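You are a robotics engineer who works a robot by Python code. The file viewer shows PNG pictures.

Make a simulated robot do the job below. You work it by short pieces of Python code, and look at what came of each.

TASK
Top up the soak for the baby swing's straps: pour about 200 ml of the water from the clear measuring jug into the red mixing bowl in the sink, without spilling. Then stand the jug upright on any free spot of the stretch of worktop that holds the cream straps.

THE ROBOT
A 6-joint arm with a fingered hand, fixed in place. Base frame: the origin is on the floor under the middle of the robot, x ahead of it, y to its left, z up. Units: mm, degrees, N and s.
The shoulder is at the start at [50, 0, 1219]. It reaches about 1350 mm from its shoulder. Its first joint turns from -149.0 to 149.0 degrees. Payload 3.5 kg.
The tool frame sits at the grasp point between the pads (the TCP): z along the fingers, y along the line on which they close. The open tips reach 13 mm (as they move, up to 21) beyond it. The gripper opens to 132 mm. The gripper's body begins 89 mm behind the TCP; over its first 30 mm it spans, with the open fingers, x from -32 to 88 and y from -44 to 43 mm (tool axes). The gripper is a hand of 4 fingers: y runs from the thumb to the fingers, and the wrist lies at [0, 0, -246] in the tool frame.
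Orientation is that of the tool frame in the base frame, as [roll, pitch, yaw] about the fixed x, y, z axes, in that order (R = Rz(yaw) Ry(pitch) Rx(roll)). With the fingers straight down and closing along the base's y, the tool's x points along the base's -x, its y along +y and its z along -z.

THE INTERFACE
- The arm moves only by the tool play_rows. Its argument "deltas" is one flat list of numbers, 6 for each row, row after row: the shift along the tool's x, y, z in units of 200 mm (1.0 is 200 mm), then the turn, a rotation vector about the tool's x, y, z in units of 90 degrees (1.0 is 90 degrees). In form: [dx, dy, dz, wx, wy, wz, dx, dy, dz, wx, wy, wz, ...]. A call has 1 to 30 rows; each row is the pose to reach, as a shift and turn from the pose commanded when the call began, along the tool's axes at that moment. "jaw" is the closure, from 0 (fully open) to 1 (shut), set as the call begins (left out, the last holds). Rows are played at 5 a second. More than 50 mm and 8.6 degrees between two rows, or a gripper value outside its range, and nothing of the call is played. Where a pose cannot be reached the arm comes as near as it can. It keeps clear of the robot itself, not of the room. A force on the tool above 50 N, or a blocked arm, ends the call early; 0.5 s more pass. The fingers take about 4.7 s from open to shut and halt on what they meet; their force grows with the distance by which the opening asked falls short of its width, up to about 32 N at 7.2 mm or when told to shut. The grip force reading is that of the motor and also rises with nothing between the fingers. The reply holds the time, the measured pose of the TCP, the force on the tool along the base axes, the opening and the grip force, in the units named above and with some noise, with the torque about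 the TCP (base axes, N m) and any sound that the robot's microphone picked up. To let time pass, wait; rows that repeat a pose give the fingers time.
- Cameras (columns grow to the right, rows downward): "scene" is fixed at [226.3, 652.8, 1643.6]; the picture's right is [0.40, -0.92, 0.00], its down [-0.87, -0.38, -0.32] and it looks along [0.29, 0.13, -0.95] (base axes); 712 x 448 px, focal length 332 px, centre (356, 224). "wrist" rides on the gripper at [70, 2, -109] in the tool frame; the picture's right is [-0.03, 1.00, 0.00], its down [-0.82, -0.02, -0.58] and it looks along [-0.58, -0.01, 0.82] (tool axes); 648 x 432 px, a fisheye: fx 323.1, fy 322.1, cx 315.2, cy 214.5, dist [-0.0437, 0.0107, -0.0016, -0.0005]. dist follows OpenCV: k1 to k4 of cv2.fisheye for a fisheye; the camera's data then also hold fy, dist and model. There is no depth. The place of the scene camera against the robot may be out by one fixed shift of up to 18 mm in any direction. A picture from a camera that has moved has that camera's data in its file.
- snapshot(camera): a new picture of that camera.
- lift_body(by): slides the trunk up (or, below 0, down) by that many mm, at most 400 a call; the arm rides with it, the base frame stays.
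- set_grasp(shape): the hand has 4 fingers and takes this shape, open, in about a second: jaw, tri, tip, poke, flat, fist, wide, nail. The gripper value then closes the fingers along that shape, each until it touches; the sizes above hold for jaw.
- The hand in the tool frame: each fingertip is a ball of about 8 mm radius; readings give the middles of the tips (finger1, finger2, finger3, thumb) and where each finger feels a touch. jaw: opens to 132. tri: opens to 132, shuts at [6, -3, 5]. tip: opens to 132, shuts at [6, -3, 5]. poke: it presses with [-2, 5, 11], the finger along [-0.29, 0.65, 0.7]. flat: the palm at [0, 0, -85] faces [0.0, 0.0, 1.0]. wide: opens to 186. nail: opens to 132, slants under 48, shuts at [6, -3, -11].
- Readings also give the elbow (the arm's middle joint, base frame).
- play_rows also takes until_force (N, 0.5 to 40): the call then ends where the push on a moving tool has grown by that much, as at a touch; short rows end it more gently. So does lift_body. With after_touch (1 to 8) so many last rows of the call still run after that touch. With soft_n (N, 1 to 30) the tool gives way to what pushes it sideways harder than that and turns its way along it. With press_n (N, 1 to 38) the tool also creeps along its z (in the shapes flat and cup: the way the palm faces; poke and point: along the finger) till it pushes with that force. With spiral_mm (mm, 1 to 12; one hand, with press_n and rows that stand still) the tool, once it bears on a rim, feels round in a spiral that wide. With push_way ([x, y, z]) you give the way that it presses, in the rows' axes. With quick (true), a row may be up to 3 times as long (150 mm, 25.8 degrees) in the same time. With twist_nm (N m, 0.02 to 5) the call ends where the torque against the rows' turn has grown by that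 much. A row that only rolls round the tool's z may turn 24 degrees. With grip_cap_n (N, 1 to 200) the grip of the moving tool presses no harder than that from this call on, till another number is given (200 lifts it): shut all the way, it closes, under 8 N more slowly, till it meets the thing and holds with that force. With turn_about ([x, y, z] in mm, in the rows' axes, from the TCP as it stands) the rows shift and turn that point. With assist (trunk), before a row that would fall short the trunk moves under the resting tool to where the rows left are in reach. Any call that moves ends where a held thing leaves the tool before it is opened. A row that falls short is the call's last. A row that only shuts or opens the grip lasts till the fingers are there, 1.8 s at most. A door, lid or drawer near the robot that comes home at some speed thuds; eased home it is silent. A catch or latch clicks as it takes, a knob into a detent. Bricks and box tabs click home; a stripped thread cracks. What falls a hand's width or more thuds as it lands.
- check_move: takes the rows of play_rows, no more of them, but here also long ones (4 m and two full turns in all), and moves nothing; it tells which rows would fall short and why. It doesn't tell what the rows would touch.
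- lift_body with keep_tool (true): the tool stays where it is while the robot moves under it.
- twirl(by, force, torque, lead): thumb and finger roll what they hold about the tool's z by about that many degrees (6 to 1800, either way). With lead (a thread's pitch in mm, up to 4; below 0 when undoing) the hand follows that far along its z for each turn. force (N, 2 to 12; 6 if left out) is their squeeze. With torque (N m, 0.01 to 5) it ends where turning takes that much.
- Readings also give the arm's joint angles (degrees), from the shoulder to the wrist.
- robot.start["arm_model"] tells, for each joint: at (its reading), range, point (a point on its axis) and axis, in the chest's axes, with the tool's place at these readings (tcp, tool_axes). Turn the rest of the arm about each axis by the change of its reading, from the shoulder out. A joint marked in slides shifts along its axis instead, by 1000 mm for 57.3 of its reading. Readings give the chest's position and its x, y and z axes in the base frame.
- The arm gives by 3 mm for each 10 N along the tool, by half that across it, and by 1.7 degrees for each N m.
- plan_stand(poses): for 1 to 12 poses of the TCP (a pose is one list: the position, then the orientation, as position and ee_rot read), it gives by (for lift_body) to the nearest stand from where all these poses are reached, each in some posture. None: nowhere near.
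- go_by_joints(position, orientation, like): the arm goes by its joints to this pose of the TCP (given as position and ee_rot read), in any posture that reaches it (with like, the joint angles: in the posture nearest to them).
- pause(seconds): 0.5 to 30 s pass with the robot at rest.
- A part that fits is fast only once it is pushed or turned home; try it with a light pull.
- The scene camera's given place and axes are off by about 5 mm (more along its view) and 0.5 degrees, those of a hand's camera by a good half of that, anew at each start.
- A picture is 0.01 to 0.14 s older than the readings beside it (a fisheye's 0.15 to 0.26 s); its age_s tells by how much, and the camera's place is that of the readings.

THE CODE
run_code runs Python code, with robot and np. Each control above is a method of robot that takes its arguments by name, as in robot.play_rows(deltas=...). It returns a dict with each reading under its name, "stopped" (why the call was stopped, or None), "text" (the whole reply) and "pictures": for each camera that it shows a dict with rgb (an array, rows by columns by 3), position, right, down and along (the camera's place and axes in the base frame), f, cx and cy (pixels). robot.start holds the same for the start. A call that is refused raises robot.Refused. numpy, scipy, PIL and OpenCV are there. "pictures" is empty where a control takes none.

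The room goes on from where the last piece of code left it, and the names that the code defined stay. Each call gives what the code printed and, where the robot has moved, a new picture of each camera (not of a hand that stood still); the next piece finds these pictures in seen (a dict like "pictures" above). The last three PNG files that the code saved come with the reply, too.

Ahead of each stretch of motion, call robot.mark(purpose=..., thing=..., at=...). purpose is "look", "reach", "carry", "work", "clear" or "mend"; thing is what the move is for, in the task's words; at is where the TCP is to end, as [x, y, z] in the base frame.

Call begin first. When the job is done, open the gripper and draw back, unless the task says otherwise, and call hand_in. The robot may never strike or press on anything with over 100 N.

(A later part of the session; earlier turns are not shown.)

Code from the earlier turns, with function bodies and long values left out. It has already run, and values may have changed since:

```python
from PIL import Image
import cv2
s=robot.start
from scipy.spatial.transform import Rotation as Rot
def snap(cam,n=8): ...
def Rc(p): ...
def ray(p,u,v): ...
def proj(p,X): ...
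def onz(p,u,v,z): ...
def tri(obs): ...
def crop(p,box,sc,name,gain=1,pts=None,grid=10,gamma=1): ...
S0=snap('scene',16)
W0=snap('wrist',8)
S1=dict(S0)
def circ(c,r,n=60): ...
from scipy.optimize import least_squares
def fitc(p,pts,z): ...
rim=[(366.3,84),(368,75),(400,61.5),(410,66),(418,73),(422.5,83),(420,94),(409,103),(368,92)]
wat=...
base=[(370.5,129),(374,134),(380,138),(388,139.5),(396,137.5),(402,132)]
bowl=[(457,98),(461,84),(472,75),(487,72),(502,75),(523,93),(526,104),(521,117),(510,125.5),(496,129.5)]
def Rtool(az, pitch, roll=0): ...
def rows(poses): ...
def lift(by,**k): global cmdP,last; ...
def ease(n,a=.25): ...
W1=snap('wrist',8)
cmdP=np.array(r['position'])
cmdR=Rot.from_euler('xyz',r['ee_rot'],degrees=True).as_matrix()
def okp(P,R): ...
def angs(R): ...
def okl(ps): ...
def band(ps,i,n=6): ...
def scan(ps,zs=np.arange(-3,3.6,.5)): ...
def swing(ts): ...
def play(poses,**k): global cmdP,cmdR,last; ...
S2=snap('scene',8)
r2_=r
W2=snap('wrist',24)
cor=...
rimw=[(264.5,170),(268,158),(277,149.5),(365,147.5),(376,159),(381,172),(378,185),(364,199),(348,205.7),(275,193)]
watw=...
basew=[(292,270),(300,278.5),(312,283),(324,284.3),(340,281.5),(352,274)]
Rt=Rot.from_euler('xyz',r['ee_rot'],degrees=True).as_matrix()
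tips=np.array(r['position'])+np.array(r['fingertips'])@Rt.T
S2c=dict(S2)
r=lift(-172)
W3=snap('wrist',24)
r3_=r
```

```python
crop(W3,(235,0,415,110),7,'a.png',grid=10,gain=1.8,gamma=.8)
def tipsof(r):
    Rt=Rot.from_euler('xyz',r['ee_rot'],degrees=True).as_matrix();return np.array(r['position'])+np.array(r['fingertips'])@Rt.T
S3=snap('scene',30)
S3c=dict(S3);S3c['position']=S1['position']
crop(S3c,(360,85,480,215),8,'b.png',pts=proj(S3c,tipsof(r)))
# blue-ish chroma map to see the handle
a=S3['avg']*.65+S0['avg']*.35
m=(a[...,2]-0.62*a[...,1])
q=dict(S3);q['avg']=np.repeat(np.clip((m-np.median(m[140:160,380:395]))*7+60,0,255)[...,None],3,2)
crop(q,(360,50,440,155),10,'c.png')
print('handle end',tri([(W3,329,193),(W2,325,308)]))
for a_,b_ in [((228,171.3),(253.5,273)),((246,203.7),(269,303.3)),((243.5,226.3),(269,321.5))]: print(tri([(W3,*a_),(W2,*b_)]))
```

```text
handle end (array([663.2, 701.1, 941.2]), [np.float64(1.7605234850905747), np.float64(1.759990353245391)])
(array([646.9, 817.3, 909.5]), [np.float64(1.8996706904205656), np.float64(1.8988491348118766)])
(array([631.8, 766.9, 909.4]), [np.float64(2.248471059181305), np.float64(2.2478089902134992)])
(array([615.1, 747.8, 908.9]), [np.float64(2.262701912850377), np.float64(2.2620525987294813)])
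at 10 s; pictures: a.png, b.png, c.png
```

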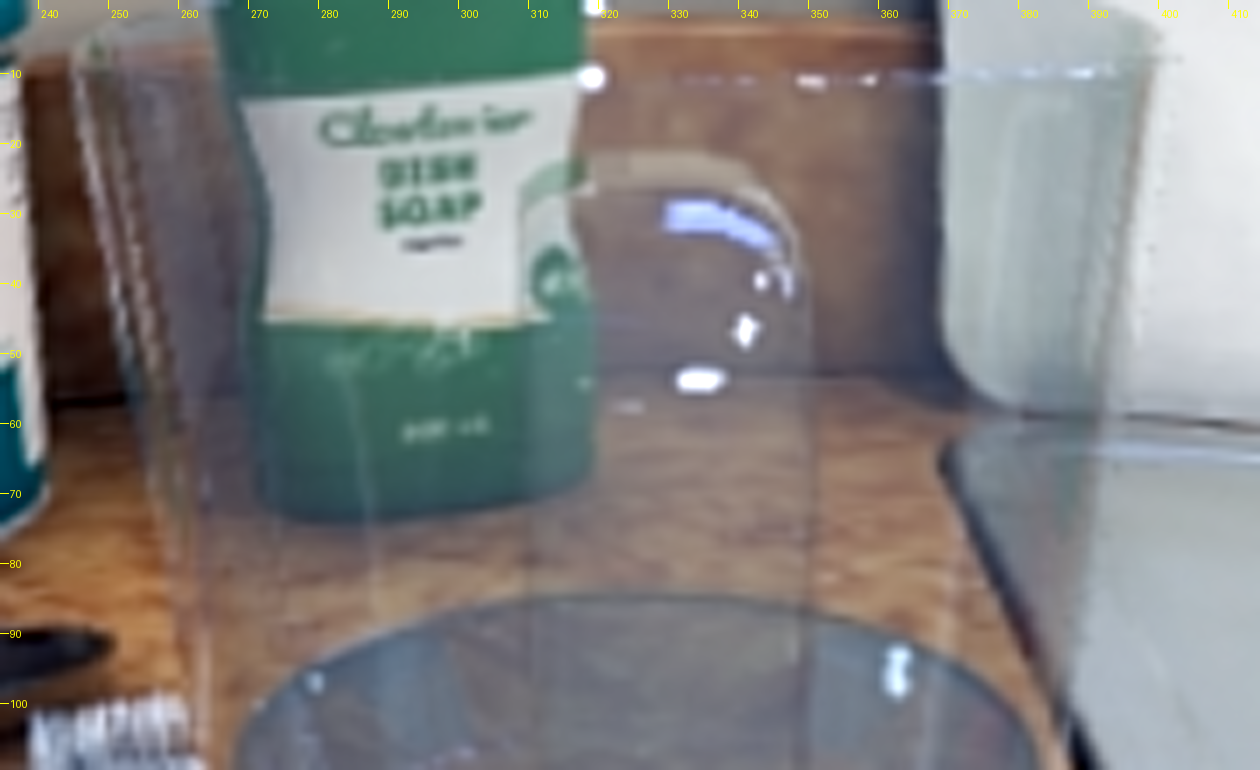

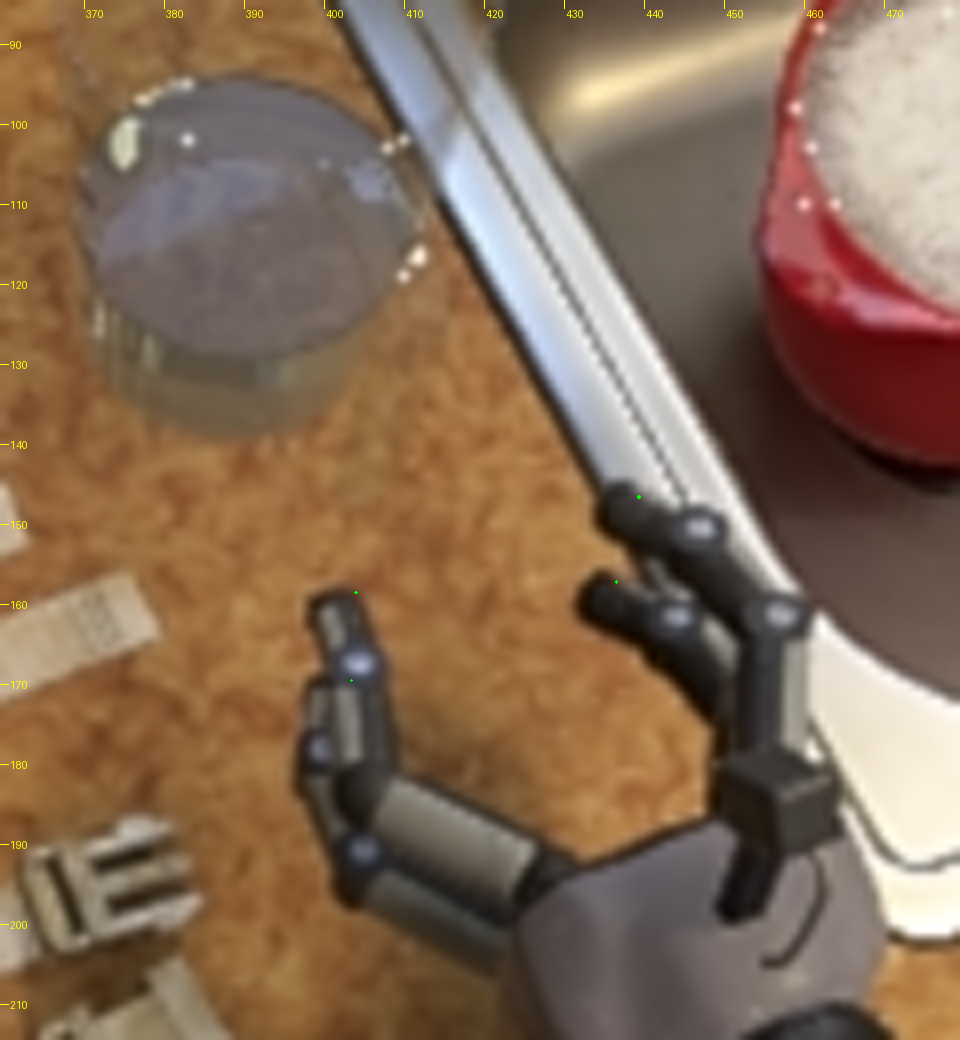

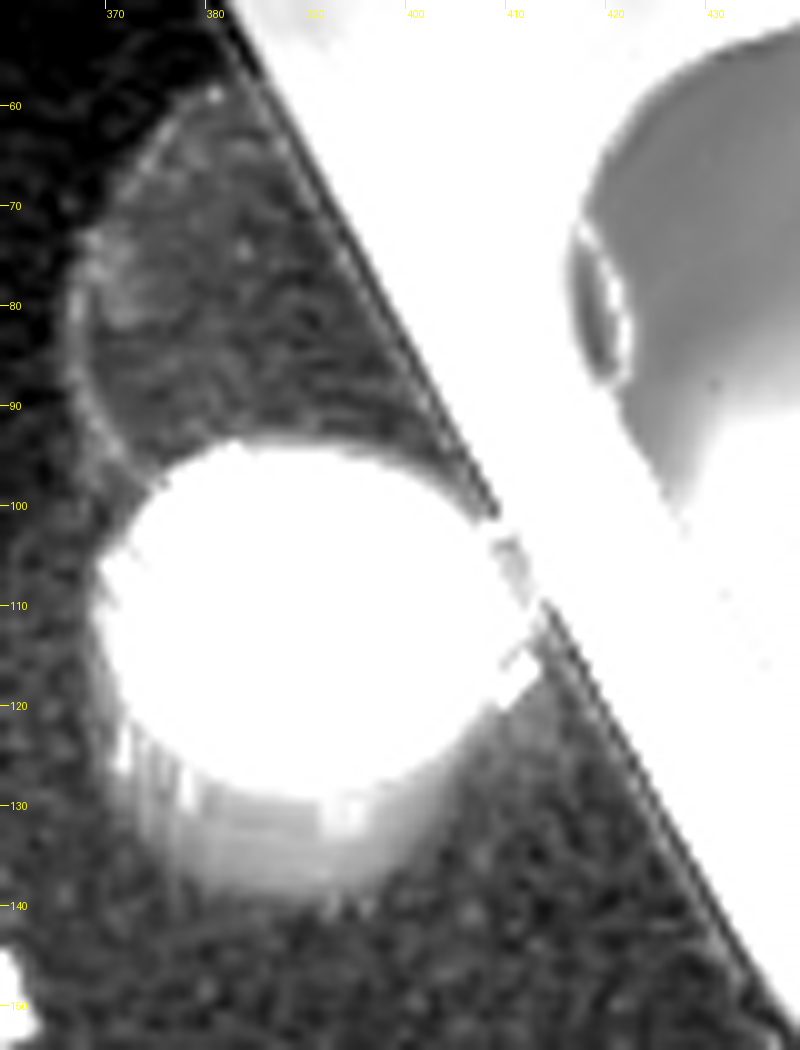

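```python
U=np.array([1,1,0])/2**.5;V=np.array([-1,1,0])/2**.5
def uvz(X): X=np.array(X);return np.stack([X@U,X@V,X[...,2]],-1)
def xyz(u,v,z): return np.multiply.outer(u,U)+np.multiply.outer(v,V)+np.multiply.outer(z,[0,0,1.])
us=np.arange(1300,740,-1.);vs=np.arange(600,-120,-1.)
UU,VV=np.meshgrid(us,vs,indexing='ij');G=xyz(UU,VV,np.full(UU.shape,910.))
def ortho(p):
    q=proj(p,G.reshape(-1,3)).reshape(*UU.shape,2).astype(np.float32)
    return cv2.remap(p['avg'].astype(np.float32),q[...,0],q[...,1],cv2.INTER_CUBIC)
def hp(a):
    g=a.mean(2);return cv2.GaussianBlur(g,(0,0),1.8)-cv2.GaussianBlur(g,(0,0),10)
O={k:hp(ortho(p)) for k,p in dict(S=S1,W2=W2,W3=W3).items()};cams=dict(S=S1,W2=W2,W3=W3,W0=W0,W1=W1)
tracks=[]
for i in range(40,len(us)-40,25):
  for j in range(40,len(vs)-40,25):
    if np.hypot(us[i]-1100,vs[j]-25)<110 or (us[i]>1000 and abs(vs[j]-20)<110) or vs[j]<-10: continue
    t=O['S'][i-22:i+23,j-22:j+23];tr=[('S',*proj(S1,G[i,j])[0])]
    for k in('W2','W3'):
        c=cv2.matchTemplate(O[k][i-38:i+39,j-38:j+39],t,cv2.TM_CCOEFF_NORMED);a_,b_=np.unravel_index(c.argmax(),c.shape)
        if c.max()>.8 and 0<a_<32 and 0<b_<32:
            da=.5*(c[a_-1,b_]-c[a_+1,b_])/(c[a_-1,b_]-2*c.max()+c[a_+1,b_]);db=.5*(c[a_,b_-1]-c[a_,b_+1])/(c[a_,b_-1]-2*c.max()+c[a_,b_+1])
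            tr.append((k,*proj(cams[k],xyz(us[i]-(a_+da-16),vs[j]-(b_+db-16),910.))[0]))
    if len(tr)>1: tracks.append(tr)
print(len(tracks),sum(len(t)==3 for t in tracks))
def adj(p,x):
    q=dict(p);R=Rc(p);q['position']=p['position']+R@x[:3];R=R@Rot.from_rotvec(x[3:6],degrees=True).as_matrix()
    q['right'],q['down'],q['along']=R.T;return q
t0_=tipsof(s);t2=tipsof(r2_);t3=tipsof(r3_)
tipobs=[('S',t0_[0],605,113.5),('S',t0_[1],607.5,101.5),('S',t0_[2],671.5,122.5),('S',t0_[3],669.8,134.5),('S',t2[0],461.8,91.6),('S',t2[1],457.3,109.3),('S',t2[3],415.6,108),('S',t3[0],437.3,148),('S',t3[1],435,159.2),('S',t3[3],401.5,161.5),
 ('W3',t3[0],423.5,147.5),('W3',t3[1],410.5,225),('W3',t3[2],223,229.5),('W3',t3[3],204,153)]
def res(x):
    c={k:adj(p,x[:6] if k=='S' else x[6:12]) for k,p in cams.items()};o=[]
    for tr in tracks:
        P=np.array([onz(c[k],u,v,x[12]) for k,u,v in tr]);o+=list((P-P.mean(0))[:,:2].ravel()/1.0)
    for k,X,u,v in tipobs: o+=list((proj(c[k],X)[0]-[u,v])/(0.7 if k=='S' else 3))
    o+=list(x[:3]/10)+list(x[3:6]/.5)+list(x[6:9]/2.5)+list(x[9:12]/.3)
    return np.array(o)
f=least_squares(res,np.r_[np.zeros(12),910],loss='soft_l1');X=f.x;print(np.round(X,2).tolist(),np.median(np.abs(f.fun)),f.fun[-40:])
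SA=adj(S1,X[:6]);WA2=adj(W2,X[6:12]);WA3=adj(W3,X[6:12])
wat3=[(267.5,108),(274,96.5),(295,87.5),(325,84.2),(355,87.5),(375,96.5),(383.3,109),(375,122.5),(355,131.3),(325,134.8),(295,131.5),(275,122)]
base3=[(283,166.5),(295,173.5),(310,177.3),(326,178.5),(345,176.5),(360,171),(369,164)]
rim3=[(244.8,7),(255,9.7),(290,10.3),(319,10.6),(350,11),(375,10.5),(390,9.8),(400,6)]
for z in (1055,1060,1065): print('rim',z,fitc(SA,rim,z)[0],fitc(WA2,rimw,z)[0],fitc(WA3,rim3,z)[0])
for z in (955,960,965): print('wat',z,fitc(SA,wat,z)[0],fitc(WA2,watw,z)[0],fitc(WA3,wat3,z)[0])
for z in (910,915): print('base',z,fitc(SA,base,z)[0],fitc(WA2,basew,z)[0],fitc(WA3,base3,z)[0])
print('handle end',tri([(WA3,329,193),(WA2,325,308),(SA,404.5,147.5)]))
print('spout',tri([(SA,381,58.5),(WA2,321,131)]))
Image.fromarray(np.clip(ortho(SA),0,255).astype(np.uint8)).save('a.png')
```

```text
186 18
[10.55, 9.27, -15.7, 0.81, -1.14, 0.31, -0.19, -0.12, 9.28, 0.04, 0.25, -0.19, 896.09] 0.5586250631424718 [-0.3  0.7 -0.3  1.9 -0.1 -0.2 -0.7 -0.6 -1.3  1.1 -1.  -0.7  0.7 -1.5
  2.5  0.3  2.4 -0.7  4.  -2.   0.4  0.8 -0.1  0.4 -1.1  0.4 -0.4 -0.6
  1.1  0.9 -1.6  1.6 -2.3  0.6 -0.1 -0.   3.7  0.1  0.8 -0.6]
rim 1055 [736.9 775.3  62.7] [735.9 774.8  60.8] [727.3 763.1  57.1]
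rim 1060 [732.4 774.1  62.1] [731.2 770.2  59.3] [695.8 733.1  47.2]
rim 1065 [728.  772.8  61.6] [726.4 765.6  57.8] [664.2 703.2  37.3]
wat 955 [740.  778.5  53.7] [737.9 776.   52.8] [739.3 773.7  53.1]
wat 960 [736.2 777.4  53.3] [734.7 772.9  51.9] [731.8 766.6  51. ]
wat 965 [732.4 776.3  52.9] [731.5 769.8  51. ] [724.2 759.5  49. ]
base 910 [730.4 779.3  45.1] [736.9 774.2  50. ] [736.6 771.7  48.7]
base 915 [726.9 778.3  44.8] [734.1 771.6  49.2] [731.  766.5  47.3]
handle end (array([671.6, 708.7, 929.3]), [np.float64(2.1964833870773304), np.float64(1.4030886161051703), np.float64(1.517706484865654)])
spout (array([ 791.3,  829.1, 1053.9]), [np.float64(1.1254881094501135), np.float64(1.1265603873296697)])
at 10 s; pictures: a.png
```

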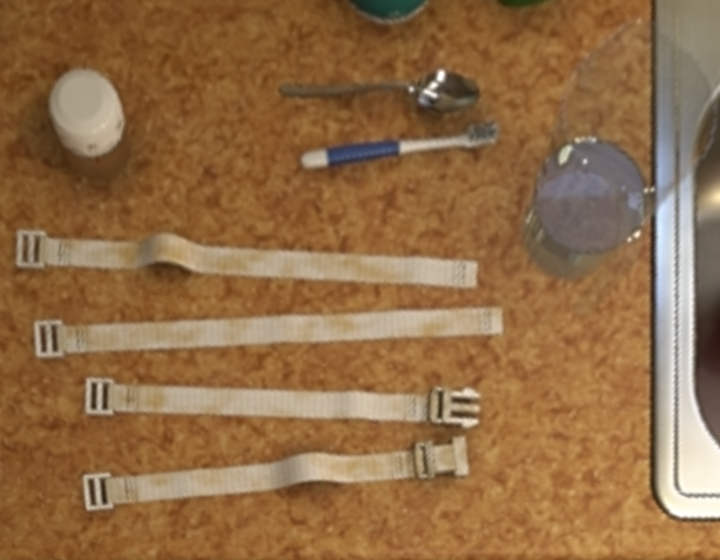

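```python
tr2=[]
for i in range(40,len(us)-40,14):
  for j in range(40,len(vs)-40,14):
    if (us[i]>985 and abs(vs[j]-25)<85) or vs[j]<-15: continue
    t=O['W2'][i-14:i+15,j-14:j+15]
    if t.std()<1: continue
    c=cv2.matchTemplate(O['W3'][i-24:i+25,j-24:j+25],t,cv2.TM_CCOEFF_NORMED);a_,b_=np.unravel_index(c.argmax(),c.shape)
    if c.max()>.9 and 0<a_<20 and 0<b_<20:
        ca=(c[a_-1,b_]-2*c.max()+c[a_+1,b_]);cb=(c[a_,b_-1]-2*c.max()+c[a_,b_+1])
        if max(ca,cb)>-.02: continue
        da=.5*(c[a_-1,b_]-c[a_+1,b_])/ca;db=.5*(c[a_,b_-1]-c[a_,b_+1])/cb
        tr2.append([('W2',*proj(W2,G[i,j])[0]),('W3',*proj(W3,xyz(us[i]-(a_+da-10),vs[j]-(b_+db-10),910.))[0])])
print(len(tr2))
def isotr(tr):
    P=uvz(onz(S1,*tr[0][1:],910));i=int(round(1300-P[0]));j=int(round(600-P[1]));t=O['S'][i-22:i+23,j-22:j+23]
    gy,gx=np.gradient(t);e=np.linalg.eigvalsh(np.cov(gx.ravel(),gy.ravel()));return e[0]/e[1]>.15 and not(P[0]>1090 and P[1]<350) and not(P[0]>1090 and P[1]>440)
tr1=[t for t in tracks if isotr(t)];print(len(tr1))
zs_={0:Rot.from_euler('xyz',s['ee_rot'],degrees=True).as_matrix()[:,2]}
def res(x,usetips=True):
    c={k:adj(p,x[:6] if k=='S' else x[6:12]) for k,p in cams.items()};c['W2']=adj(c['W2'],x[14:20]);o=[]
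    for tr in tr1+tr2:
        k,u,v=tr[-1];P=onz(c[k],u,v,x[12])
        for k,u,v in tr[:-1]: o+=list((proj(c[k],P)[0]-[u,v])/.4)
    for n,(k,Xp,u,v) in enumerate(tipobs):
        zz=zs_[0] if n<4 else cmdR[:,2]
        o+=list((proj(c[k],Xp+x[13]*zz)[0]-[u,v])/(0.7 if k=='S' else 3))
    o+=list(x[:3]/10)+list(x[3:6]/.5)+list(x[6:9]/2.5)+list(x[9:12]/.3)+list(x[14:17]/1)+list(x[17:20]/.15)
    return np.array(o)
f=least_squares(res,np.r_[np.zeros(12),910,np.zeros(7)],loss='soft_l1');X=f.x;print(np.round(X,2).tolist(),np.median(np.abs(f.fun)),f.fun[-46:])
print('sd',np.round(np.sqrt(np.diag(np.linalg.inv(f.jac.T@f.jac))),2).tolist())
SA=adj(S1,X[:6]);WA2=adj(adj(W2,X[6:12]),X[14:20]);WA3=adj(W3,X[6:12])
for z in (1050,1055,1060): print('rim',z,fitc(SA,rim,z)[0],fitc(WA2,rimw,z)[0],fitc(WA3,rim3,z)[0])
for z in (955,960,965): print('wat',z,fitc(SA,wat,z)[0],fitc(WA2,watw,z)[0],fitc(WA3,wat3,z)[0])
for z in (X[12],X[12]+4): print('base',z,fitc(SA,base,z)[0],fitc(WA2,basew,z)[0],fitc(WA3,base3,z)[0])
print('handle end',tri([(WA3,329,193),(WA2,325,308),(SA,404.5,147.5)]))
print('spout',tri([(SA,381,58.5),(WA2,321,131)]))
```

```text
64
123
[7.89, -2.43, -3.6, -0.06, -0.36, 0.03, 0.91, 0.06, 5.49, -0.57, -0.26, -0.04, 905.21, -2.29, 3.2, 2.58, 3.85, 0.33, 0.11, -0.34] 0.23204989202092463 [-0.1 -0.4  0.1  0.5 -0.  -0.2 -0.8 -0.3 -0.2  1.4 -0.5 -0.2  0.3 -1.1
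  1.   0.6  0.4 -0.4  1.5 -1.6 -0.1  0.8 -0.4  0.  -0.5  0.2  0.  -0.2
  0.8 -0.2 -0.4 -0.1 -0.7  0.1  0.4  0.   2.2 -1.9 -0.9 -0.1  3.2  2.6
  3.8  2.2  0.8 -2.3]
sd [1.95, 3.22, 3.59, 0.16, 0.16, 0.21, 0.72, 1.06, 1.97, 0.06, 0.17, 0.17, 1.81, 1.72, 0.52, 0.73, 0.98, 0.07, 0.05, 0.04]
rim 1050 [736.2 770.   61.5] [736.7 773.1  61.3] [757.9 791.1  67.7]
rim 1055 [731.8 768.9  61. ] [732.  768.5  59.8] [728.5 763.1  58.4]
rim 1060 [727.5 767.7  60.4] [727.3 764.   58.3] [699.1 735.2  49.1]
wat 955 [735.9 770.4  52.2] [734.5 770.6  52.1] [735.  771.2  52.4]
wat 960 [732.1 769.5  51.9] [731.3 767.5  51.2] [727.7 764.2  50.4]
wat 965 [728.4 768.5  51.5] [728.2 764.4  50.4] [720.4 757.2  48.4]
base 905.2147889752335 [730.6 771.9  44.7] [736.4 771.7  50.3] [738.1 774.7  50.4]
base 909.2147889752335 [727.8 771.2  44.5] [734.2 769.6  49.7] [733.8 770.6  49.3]
handle end (array([666.3, 702.1, 934.5]), [np.float64(0.19014977468359864), np.float64(0.7364259273257737), np.float64(0.649375737491828)])
spout (array([ 783.7,  820.6, 1054.8]), [np.float64(0.4362587413321543), np.float64(0.43871109131319647)])
at 10 s; pictures: none, as the robot has not moved
```

```python
S3b=snap('scene',40)
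a=(S3['avg']*30+S3b['avg']*40+S0['avg']*16)/86
bg=np.r_[a[141:155,378:399].reshape(-1,3),a[135:150,413:422].reshape(-1,3),a[150:156,399:425].reshape(-1,3)]
fg=np.r_[a[122:130,409:414].reshape(-1,3),a[133:145,404:408].reshape(-1,3)]
wv=np.linalg.solve(np.cov(bg.T),fg.mean(0)-bg.mean(0));m=(a-bg.mean(0))@wv/((fg.mean(0)-bg.mean(0))@wv)
q=dict(SA);q['avg']=np.repeat(np.clip(m*90+60,0,255)[...,None],3,2)
C=np.array([734,770.,0])
pts=[proj(SA,C-U*96+[0,0,z])[0] for z in range(935,1050,10)]
crop(q,(392,98,428,155),18,'a.png',pts=pts,grid=5)
# edge profiles in wrist views
def prof(p,v0,v1,u0,u1): return p['avg'][v0:v1,u0:u1].mean((0,2))
for v in (45,62,76,92,108,122,148,160):
    print('W3',v,np.round(prof(W3,v-3,v+4,305,317)).astype(int),np.round(prof(W3,v-3,v+4,343,356)).astype(int))
for v in (228,238,248,256,276):
    print('W2',v,np.round(prof(W2,v-3,v+4,309,319)).astype(int),np.round(prof(W2,v-3,v+4,333,343)).astype(int))
```

```text
W3 45 [118 117 118 112 104 104  99  94  90  85  85  85] [96 88 88 87 88 84 84 85 76 74 75 76 76]
W3 62 [68 67 67 67 68 71 74 77 79 79 79 79] [98 98 97 97 95 94 91 87 84 86 87 86 85]
W3 76 [82 83 83 82 81 79 82 85 87 88 87 87] [92 92 92 92 92 93 91 85 86 91 93 93 93]
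W3 92 [84 84 83 84 82 81 85 84 84 85 86 86] [94 94 94 93 95 95 86 85 88 93 93 92 91]
W3 108 [84 85 86 86 86 85 84 83 84 86 86 86] [89 89 89 90 91 86 84 87 93 93 92 92 93]
W3 122 [84 85 86 86 86 85 81 81 81 82 82 83] [90 88 87 86 84 81 82 87 89 89 88 87 87]
W3 148 [101 101 101 102 102 102 102 100 100 100  98  98] [90 90 90 90 89 88 92 93 92 92 92 92 92]
W3 160 [ 97  97  98  98  99 100  98  89  92 101 102 101] [95 93 95 88 87 91 92 92 92 92 92 94 95]
W2 228 [79 80 81 78 79 81 85 88 89 89] [126 113 109 105 101 102 106 111 112 112]
W2 238 [82 83 83 82 82 83 87 89 89 91] [116 126 120 116 113 110 116 122 122 122]
W2 248 [78 77 77 78 80 83 88 90 91 90] [107 110 113 117 118 116 120 124 125 124]
W2 256 [78 78 78 77 79 84 87 89 89 90] [101 102 105 107 106 102 106 110 112 112]
W2 276 [92 92 92 92 91 89 93 91 90 91] [ 94  94  94  95  94  91  98 101 101 100]
at 10 s; pictures: a.png
```

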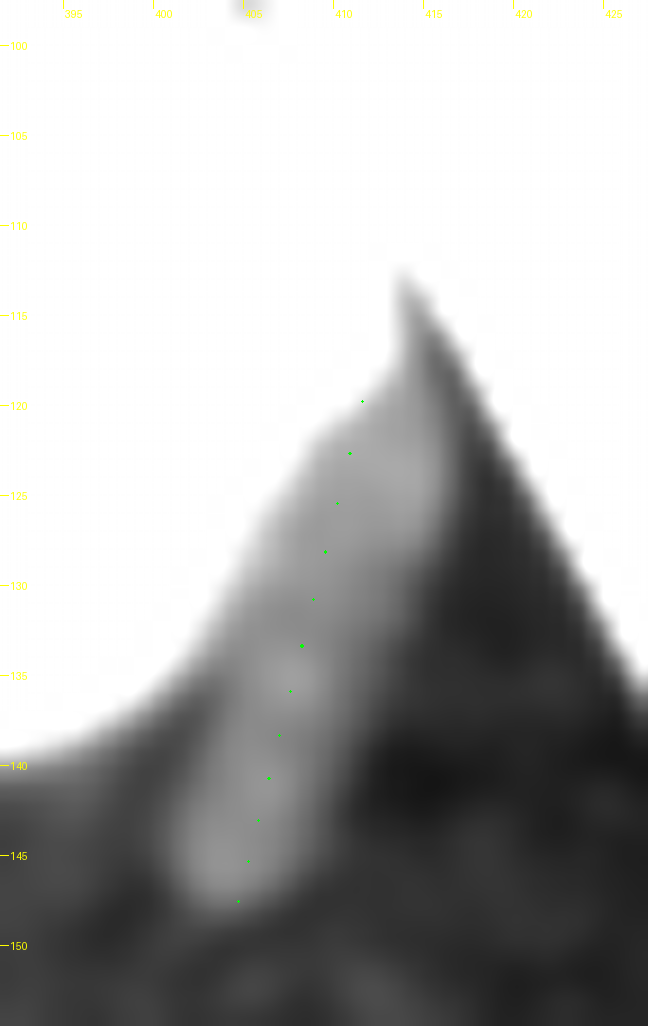

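```python
E=[(SA,416.5,127,-1),(SA,414.3,132,-1),(SA,412.5,137,-1),(SA,410.5,143,-1),(SA,401,143,1),(SA,402.5,138.5,1),(SA,403.7,135,1)]
for v,l,rr in[(62,309.2,351.7),(76,309.2,351.5),(92,309.3,351.2),(108,310,350.3),(122,310.5,349.8),(148,311.3,348.7),(160,311.3,348)]: E+=[(WA3,l,v,1),(WA3,rr,v,-1)]
for v,l,rr in[(248,313.3,338.8),(256,313.3,338.8),(276,313.2,338.6)]: E+=[(WA2,l,v,1),(WA2,rr,v,-1)]
uc,vc,_=uvz(C)
def rs(x,n=3):
    a,b,v0,w,t=x[:5];o=[]
    P=xyz(uc-a,v0,1000.);ax=-U*b+[0,0,1];ax/=np.linalg.norm(ax);nn=np.cross(V,ax)
    for p,u,v,sg in E:
        m=np.cross(ax,ray(p,u,v));m/=np.linalg.norm(m)
        if m@V<0:m=-m
        q=n/(n-1);hs=(abs(m@V*w/2)**q+abs(m@nn*t/2)**q)**(1/q)
        o.append(((p['position']-P)@m-sg*hs+(x[5] if p is WA2 else 0))/(1 if p is SA else .25))
    return o+[x[5]/1]
f=least_squares(rs,[97,.05,vc,22,12,0]);print(uc,vc,np.round(f.x,2).tolist(),f.fun,np.sqrt(np.diag(np.linalg.inv(f.jac.T@f.jac))).round(2).tolist())
H=f.x
for v in(22,26,38,55): 
    d_=ray(WA3,329,v);print(v,[ (rho,round((WA3['position']+d_*(uc-rho-WA3['position']@U)/(d_@U))[2],1)) for rho in(60,80,95,105)])
print('tcp',uvz(np.array(r['position'])),uvz(cmdP),'tips',uvz(t3),proj(WA3,t3))
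bowl3=[(505,152),(525,143.5),(560,152),(595,175),(612,205),(616,225),(609,239),(590,242),(570,235)]
for z in(870,880,890): print('bowl',z,fitc(SA,bowl,z),fitc(WA3,bowl3,z))
for nm,pp in dict(front=[(500,175),(540,162),(575,148)],left=[(420,90),(440,125),(458,158)],right=[(545,50),(585,115)],back=[(440,50),(490,34)]).items(): print(nm,[uvz(onz(SA,*q,905)) for q in pp])
# volume model
gx,gy,gz=np.meshgrid(np.arange(-61,75,1.5),np.arange(-61,62,1.5),np.arange(3.5,150,1.),indexing='ij')
rin=48+(58.7-48)*gz/150+12*np.clip(1-np.abs(np.arctan2(gy,gx))/.55,0,1)**1.5*np.clip((gz-115)/35,0,1)**1.5
ins=np.hypot(gx,gy)<rin;JX,JZ=gx[ins],gz[ins];dv=2.25e-3
def Vkeep(th):
    s_,c_=np.sin(np.radians(th)),np.cos(np.radians(th))
    zz=np.arange(100,150.1);xx=48+10.7*zz/150+12*np.clip((zz-115)/35,0,1)**1.5
    lev=(zz*c_-xx*s_).max();return (JZ*c_-JX*s_<lev).sum()*dv,(JZ*c_-JX*s_<150*c_-70.7*s_).sum()*dv,(JZ*c_-JX*s_<150*c_-58.7*s_).sum()*dv
print('V0',(JZ<50).sum()*dv)
for th in range(50,84,3): print(th,np.round(Vkeep(th)))
```

```text
1063.4885989045674 25.45584412271568 [96.49, -0.01, 24.6, 22.73, 15.57, 0.3] [-1.9 -0.2  0.8  1.7  1.2 -0.  -1.  -1.7 -0.6 -0.5 -0.9  0.6 -1.2  0.5
 -0.4  0.7 -0.4  1.3 -0.2  2.6  0.2 -3.1  3.4 -2.   1.8  1.7 -1.9  0.3] [0.81, 0.02, 0.08, 0.17, 2.13, 0.12]
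22 [(60, np.float64(1046.2)), (80, np.float64(1050.1)), (95, np.float64(1053.1)), (105, np.float64(1055.1))]
26 [(60, np.float64(1043.4)), (80, np.float64(1047.7)), (95, np.float64(1050.8)), (105, np.float64(1052.9))]
38 [(60, np.float64(1035.1)), (80, np.float64(1040.2)), (95, np.float64(1043.9)), (105, np.float64(1046.5))]
55 [(60, np.float64(1023.1)), (80, np.float64(1029.3)), (95, np.float64(1034.0)), (105, np.float64(1037.1))]
tcp [ 890.    33.3 1003.8] [ 888.8   36.1 1006.3] tips [[ 897.6   -7.3 1020.8]
 [ 891.9   -6.7  985.7]
 [ 891.5   74.3  985.2]
 [ 899.3   74.8 1020.8]] [[421.4 147.5]
 [408.1 221.9]
 [222.5 226.7]
 [205.9 149.9]]
bowl 870 (array([946. , 540.5,  95.8]), np.float64(0.9899751817896184)) (array([954.3, 537.3,  97.9]), np.float64(2.5939447070476658))
bowl 880 (array([936.7, 541.8,  94.5]), np.float64(0.9771813172936737)) (array([935.4, 539.7,  93.4]), np.float64(2.4740960589810994))
bowl 890 (array([927.3, 543. ,  93.3]), np.float64(0.9643874527977395)) (array([916.4, 542. ,  88.8]), np.float64(2.3542474109145224))
front [array([ 825.2, -171.7,  905. ]), array([ 819.9, -282. ,  905. ]), array([ 821.6, -385.1,  905. ])]
left [array([1130.3,  -97.6,  905. ]), array([1010. ,  -98.6,  905. ]), array([905.8, -97.5, 905. ])]
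right [array([1123.7, -485. ,  905. ]), array([ 896.2, -465.1,  905. ])]
back [array([1234.9, -209.3,  905. ]), array([1234.2, -369.7,  905. ])]
V0 367.57349999999997
50 [527. 527. 658.]
53 [451. 451. 594.]
56 [373. 373. 519.]
59 [302. 302. 447.]
62 [237. 235. 375.]
65 [183. 175. 308.]
68 [139. 122. 245.]
71 [102.  77. 187.]
74 [ 71.  41. 135.]
77 [45. 14. 89.]
80 [25.  1. 50.]
83 [10.  0. 20.]
at 10 s; pictures: none, as the robot has not moved
```

```python
def best(ps,zs=np.arange(-4,4.1,.5)):
    ok=scan(ps,zs);print('ok dz',[float(z) for z in ok])
    if not ok: return None
    z=(min(ok)+max(ok))/2;return [(P+[0,0,z],R) for P,R in ps]
cmdP=np.array([605.5,653.0,1005.5]);cmdR=Rtool(45.1,10.1,0)
tgt=cmdP+72.5*U-9.2*V
ps=best([(cmdP+(tgt-cmdP)*t,cmdR) for t in ease(9,.35)])
if ps:
    robot.mark(purpose='reach',thing='clear measuring jug',at=[float(x) for x in tgt])
    r=play(ps,jaw=0.65);print(r['text']);r4_=r
    W4=snap('wrist',16);S4=snap('scene',16);WA4=adj(W4,X[6:12])
    def sadj(S):
        q=dict(SA);q['avg']=S['avg'];return q
    hp_=np.array([xyz(967.,24.6+e,float(z)) for z in range(940,1041,10) for e in(-11.35,11.35)])
    crop(WA4,(215,0,435,300),4,'a.png',pts=proj(WA4,hp_),gain=1.6)
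    crop(sadj(S4),(360,85,460,185),9,'b.png',pts=proj(SA,hp_),gain=1.4)
    print(uvz(tipsof(r)))
```

```text
ok dz [-3.0, -2.5, -2.0, -1.5, -1.0, -0.5, 0.0, 0.5, 1.0, 1.5, 2.0, 2.5, 3.0, 3.5]
time: 12.1
position: [663.1, 698.7, 1004.3]
ee_rot: [180.0, -79.7, 45.1]
force: [0.3, 0.6, -0.3]
ft_torque: [-0.02, -0.01, -0.02]
width: 45.9
grasp_force: 0.1
shape: jaw
fingertips: [[18.1, 31.5, 5.2], [-18.0, 30.6, 5.2], [-18.5, -31.2, 5.2], [18.2, -31.6, 4.8]]
joint angles: [-50.1, 0.0, 4.7, 7.3, -26.2, -11.5, 116.7]
elbow: [426.1, 449.9, 1047.7]
joints allow a turn about the tool's z of: [60.0, -290.0]
trunk travel left (down, up): [-712.0, 258.0]
chest position: [-0.1, 0.1, 1047.5]
chest axes: [[1.0, 0.0, 0.0], [0.0, 1.0, -0.0001], [0.0, 0.0001, 1.0]]
[[ 971.3   -6.3 1021.2]
 [ 964.9   -5.4  985.7]
 [ 964.7   56.4  985.2]
 [ 970.9   56.8 1021.3]]
at 12 s; pictures: scene, wrist, a.png, b.png
```

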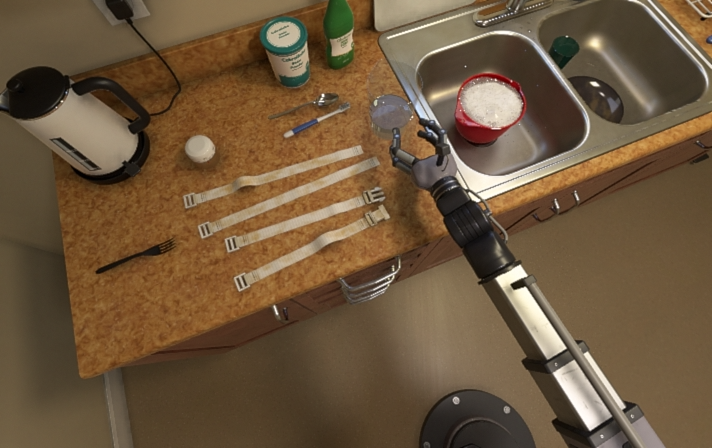

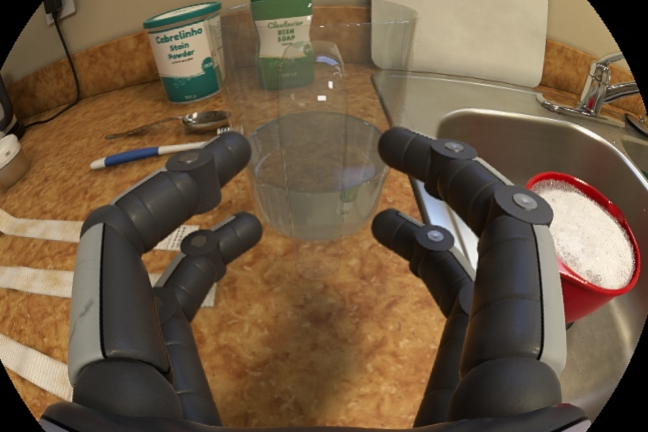

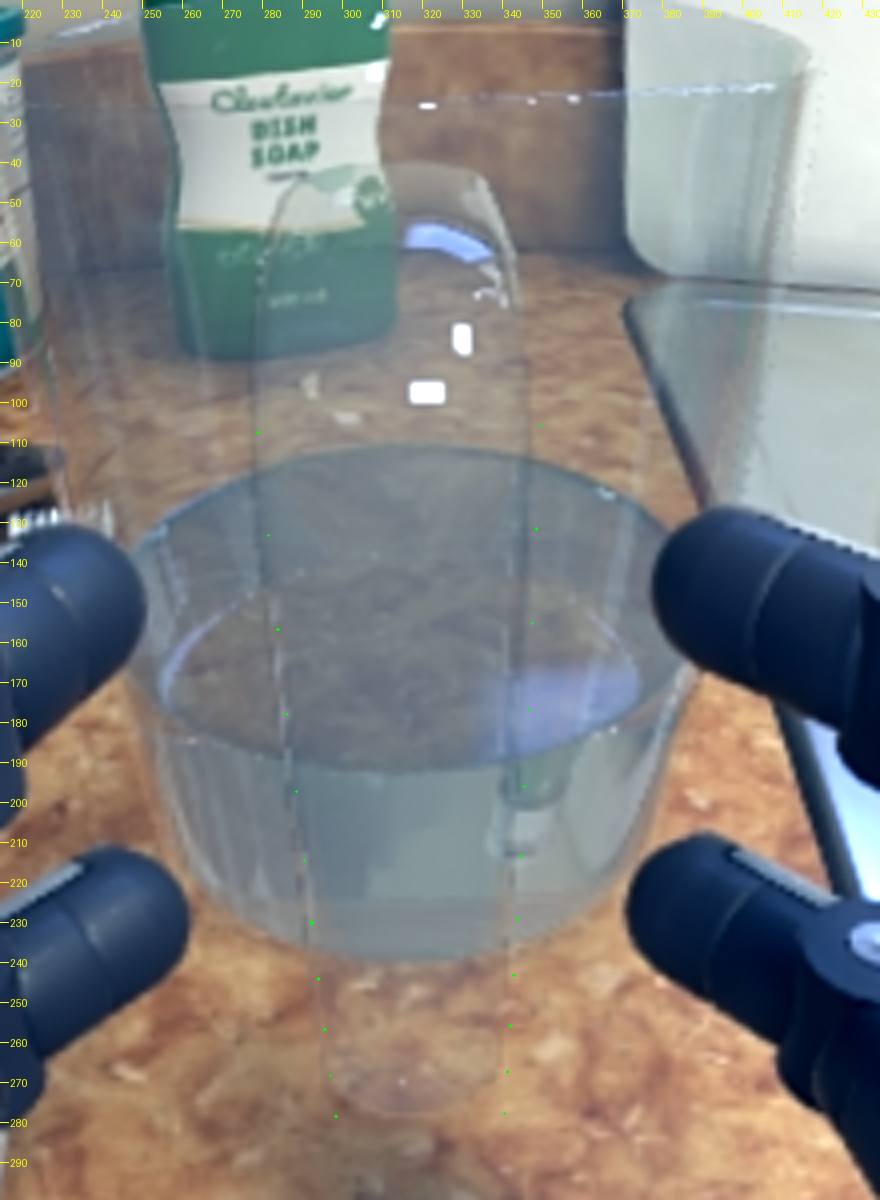

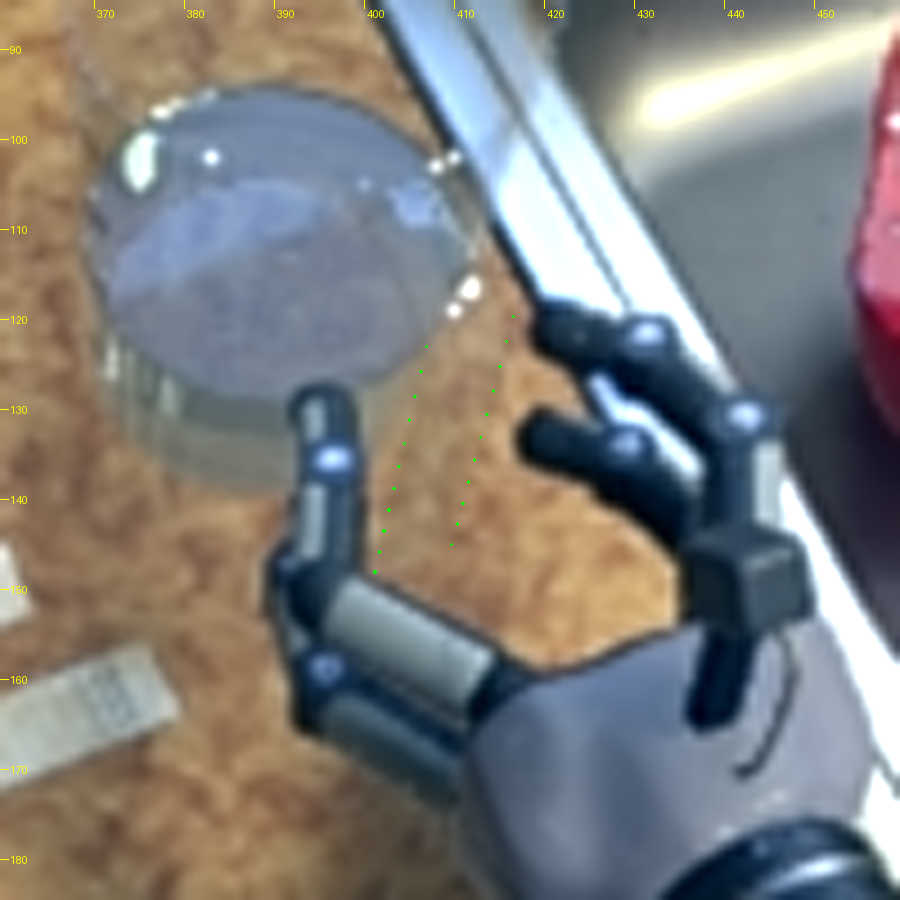

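```python
robot.mark(purpose='reach',thing='clear measuring jug',at=[float(x) for x in cmdP])
r=play([(cmdP,cmdR)]*3,jaw=1.0);print(r['text']);r5_=r
W5=snap('wrist',16);WA5=adj(W5,X[6:12])
crop(WA5,(200,0,440,300),4,'a.png',pts=proj(WA5,hp_),gain=1.6)
```

```text
STOPPED/SHORT stopped in row 3: the held thing left the tool; the commanded pose is now the measured one
time: 14.5
position: [663.5, 698.0, 1003.1]
ee_rot: [180.0, -79.7, 45.1]
force: [-1.7, -0.7, -0.2]
mean force: [0.0, 0.01, -0.05]
ft_torque: [0.04, -0.06, 0.02]
width: 9.1
grasp_force: 0.0
shape: jaw
fingertips: [[18.3, 5.6, 1.3], [-18.3, 7.6, 3.1], [-18.1, -5.9, 3.3], [17.9, -9.9, 3.0]]
touch: [[22.0, 1.8, 8.4], -, -, -]
joint angles: [-50.1, 0.0, 4.7, 7.3, -26.2, -11.5, 116.7]
elbow: [426.9, 449.0, 1047.9]
joints allow a turn about the tool's z of: [60.0, -290.0]
trunk travel left (down, up): [-713.0, 257.0]
chest position: [-0.3, -0.1, 1047.5]
chest axes: [[1.0, 0.0, 0.0002], [0.0, 1.0, 0.0001], [-0.0002, -0.0001, 1.0]]
stopped in row 3: the held thing left the tool; the commanded pose is now the measured one
at 17 s; pictures: scene, wrist, a.png
```

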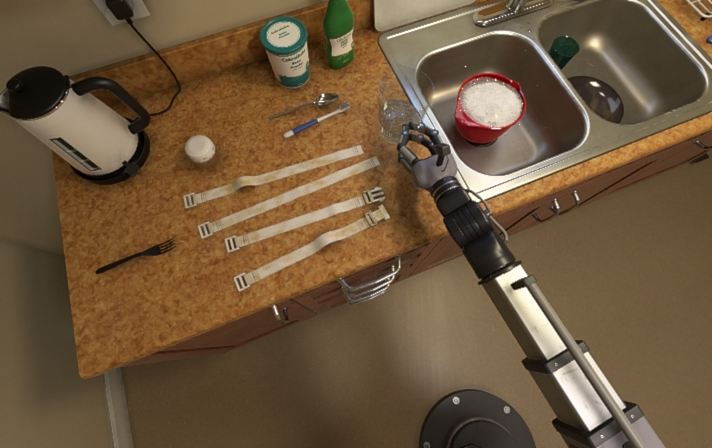

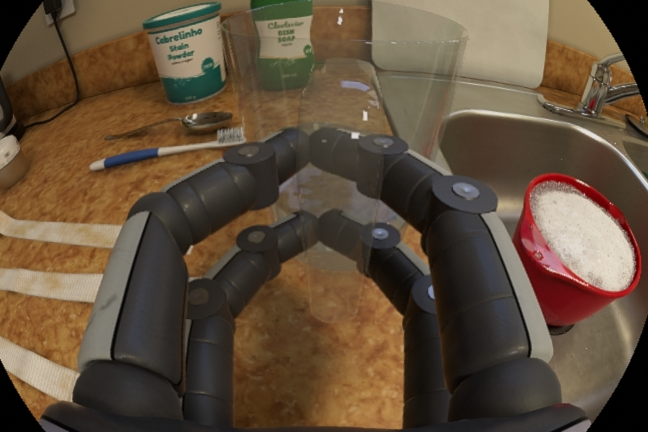

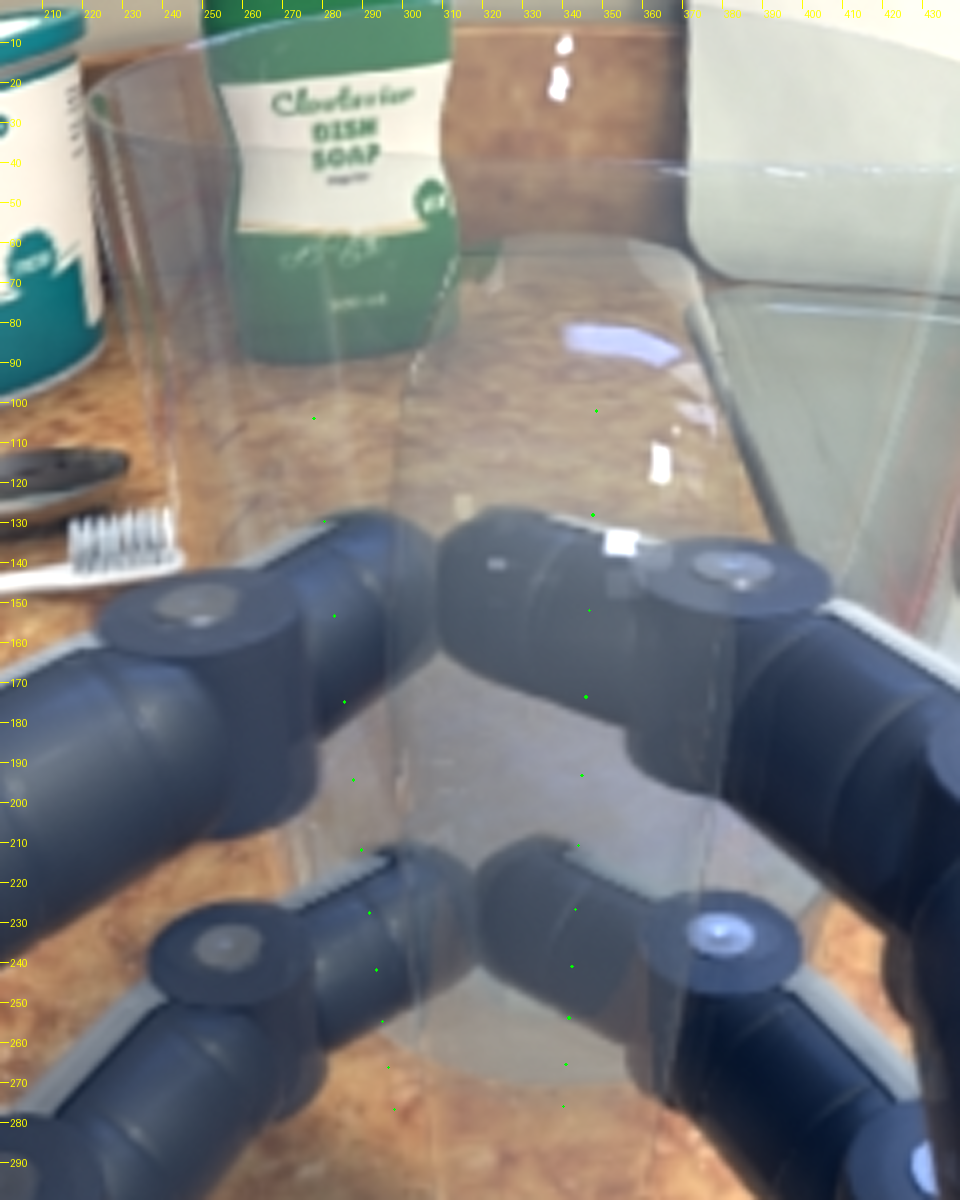

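```python
S5=snap('scene',24);W5=snap('wrist',16);WA5=adj(W5,X[6:12])
crop(sadj(S5),(350,50,460,175),8,'a.png',gain=1.6)
crop(WA5,(200,0,490,340),4,'b.png',gain=1.5)
```

```text
at 20 s; pictures: a.png, b.png
```

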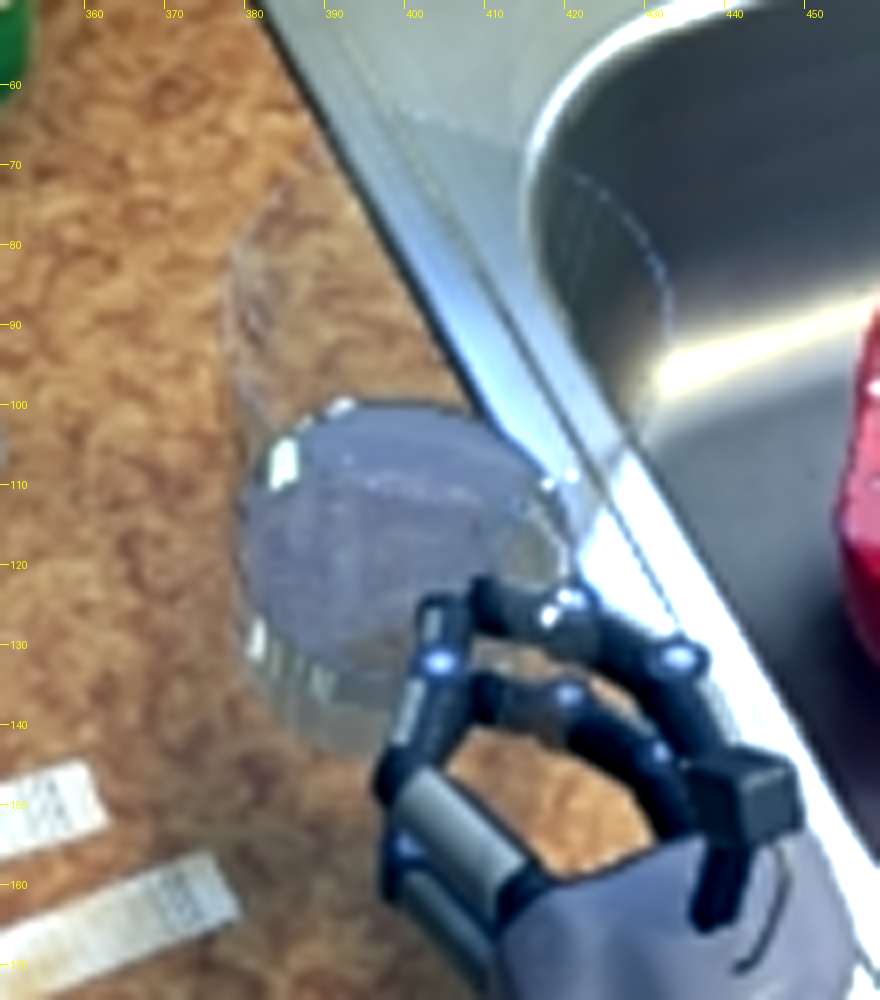

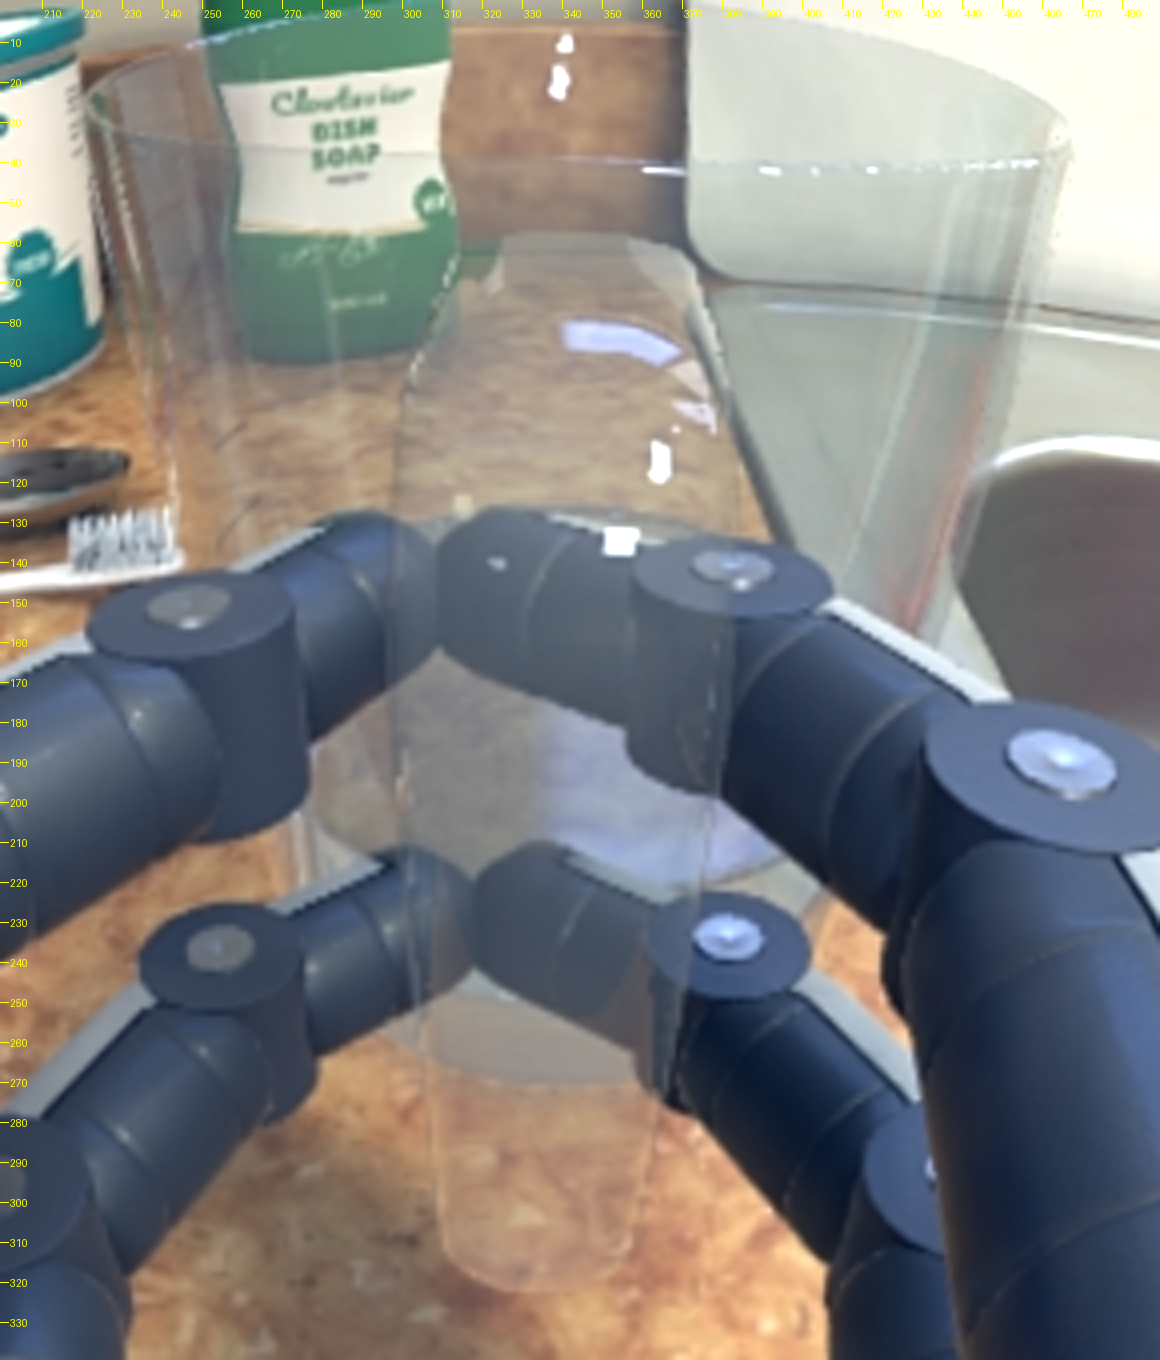

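```python
rim5=[(377,88),(378.5,80),(410,68),(422,72),(430,80),(433.3,90),(430.5,101),(420.5,109),(379.5,99)]
wat5=[(378.8,116),(382,106.5),(390,101),(399,99.5),(409,102),(382,127),(390,133)]
base5w=[(300,258.5),(315,266),(335,270),(355,269),(400,235)]
print(fitc(SA,rim5,1054.5),fitc(SA,rim,1054.5),fitc(SA,wat5,955),fitc(WA5,base5w[:4],909))
def onzuv(p,u,v,z): return uvz(onz(p,u,v,z))
# centre from rim tangents
def cen(p,a,b,R_=60.):
    d1,d2=ray(p,*a)[:2],ray(p,*b)[:2];d1/=np.linalg.norm(d1);d2/=np.linalg.norm(d2);m=d1+d2;m/=np.linalg.norm(m)
    return p['position'][:2]+m*R_/np.sin(np.arccos(d1@m))
print(cen(WA5,(221,26),(467.5,34)),cen(WA3,(244.8,7),(400,6)))
print('hend',onz(WA5,334,322,934.5),onz(WA4,317,278.5,934.5),'base front',onz(WA5,340,270.3,909),onz(WA4,316,240,909))
```

```text
(array([726.5, 741.6,  60.8]), np.float64(0.8299771354654968)) (array([732.3, 769. ,  61. ]), np.float64(0.7713872932189049)) (array([728.7, 742.8,  51.5]), np.float64(0.5246212258412251)) (array([726. , 739.1,  44.8]), np.float64(0.03236285487460019))
[727.  739.5] [733.8 770.9]
hend [653.7 678.3 934.5] [667.7 704.6 934.5] base front [692.9 708.8 909. ] [701.5 739.8 909. ]
at 20 s; pictures: none, as the robot has not moved
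```

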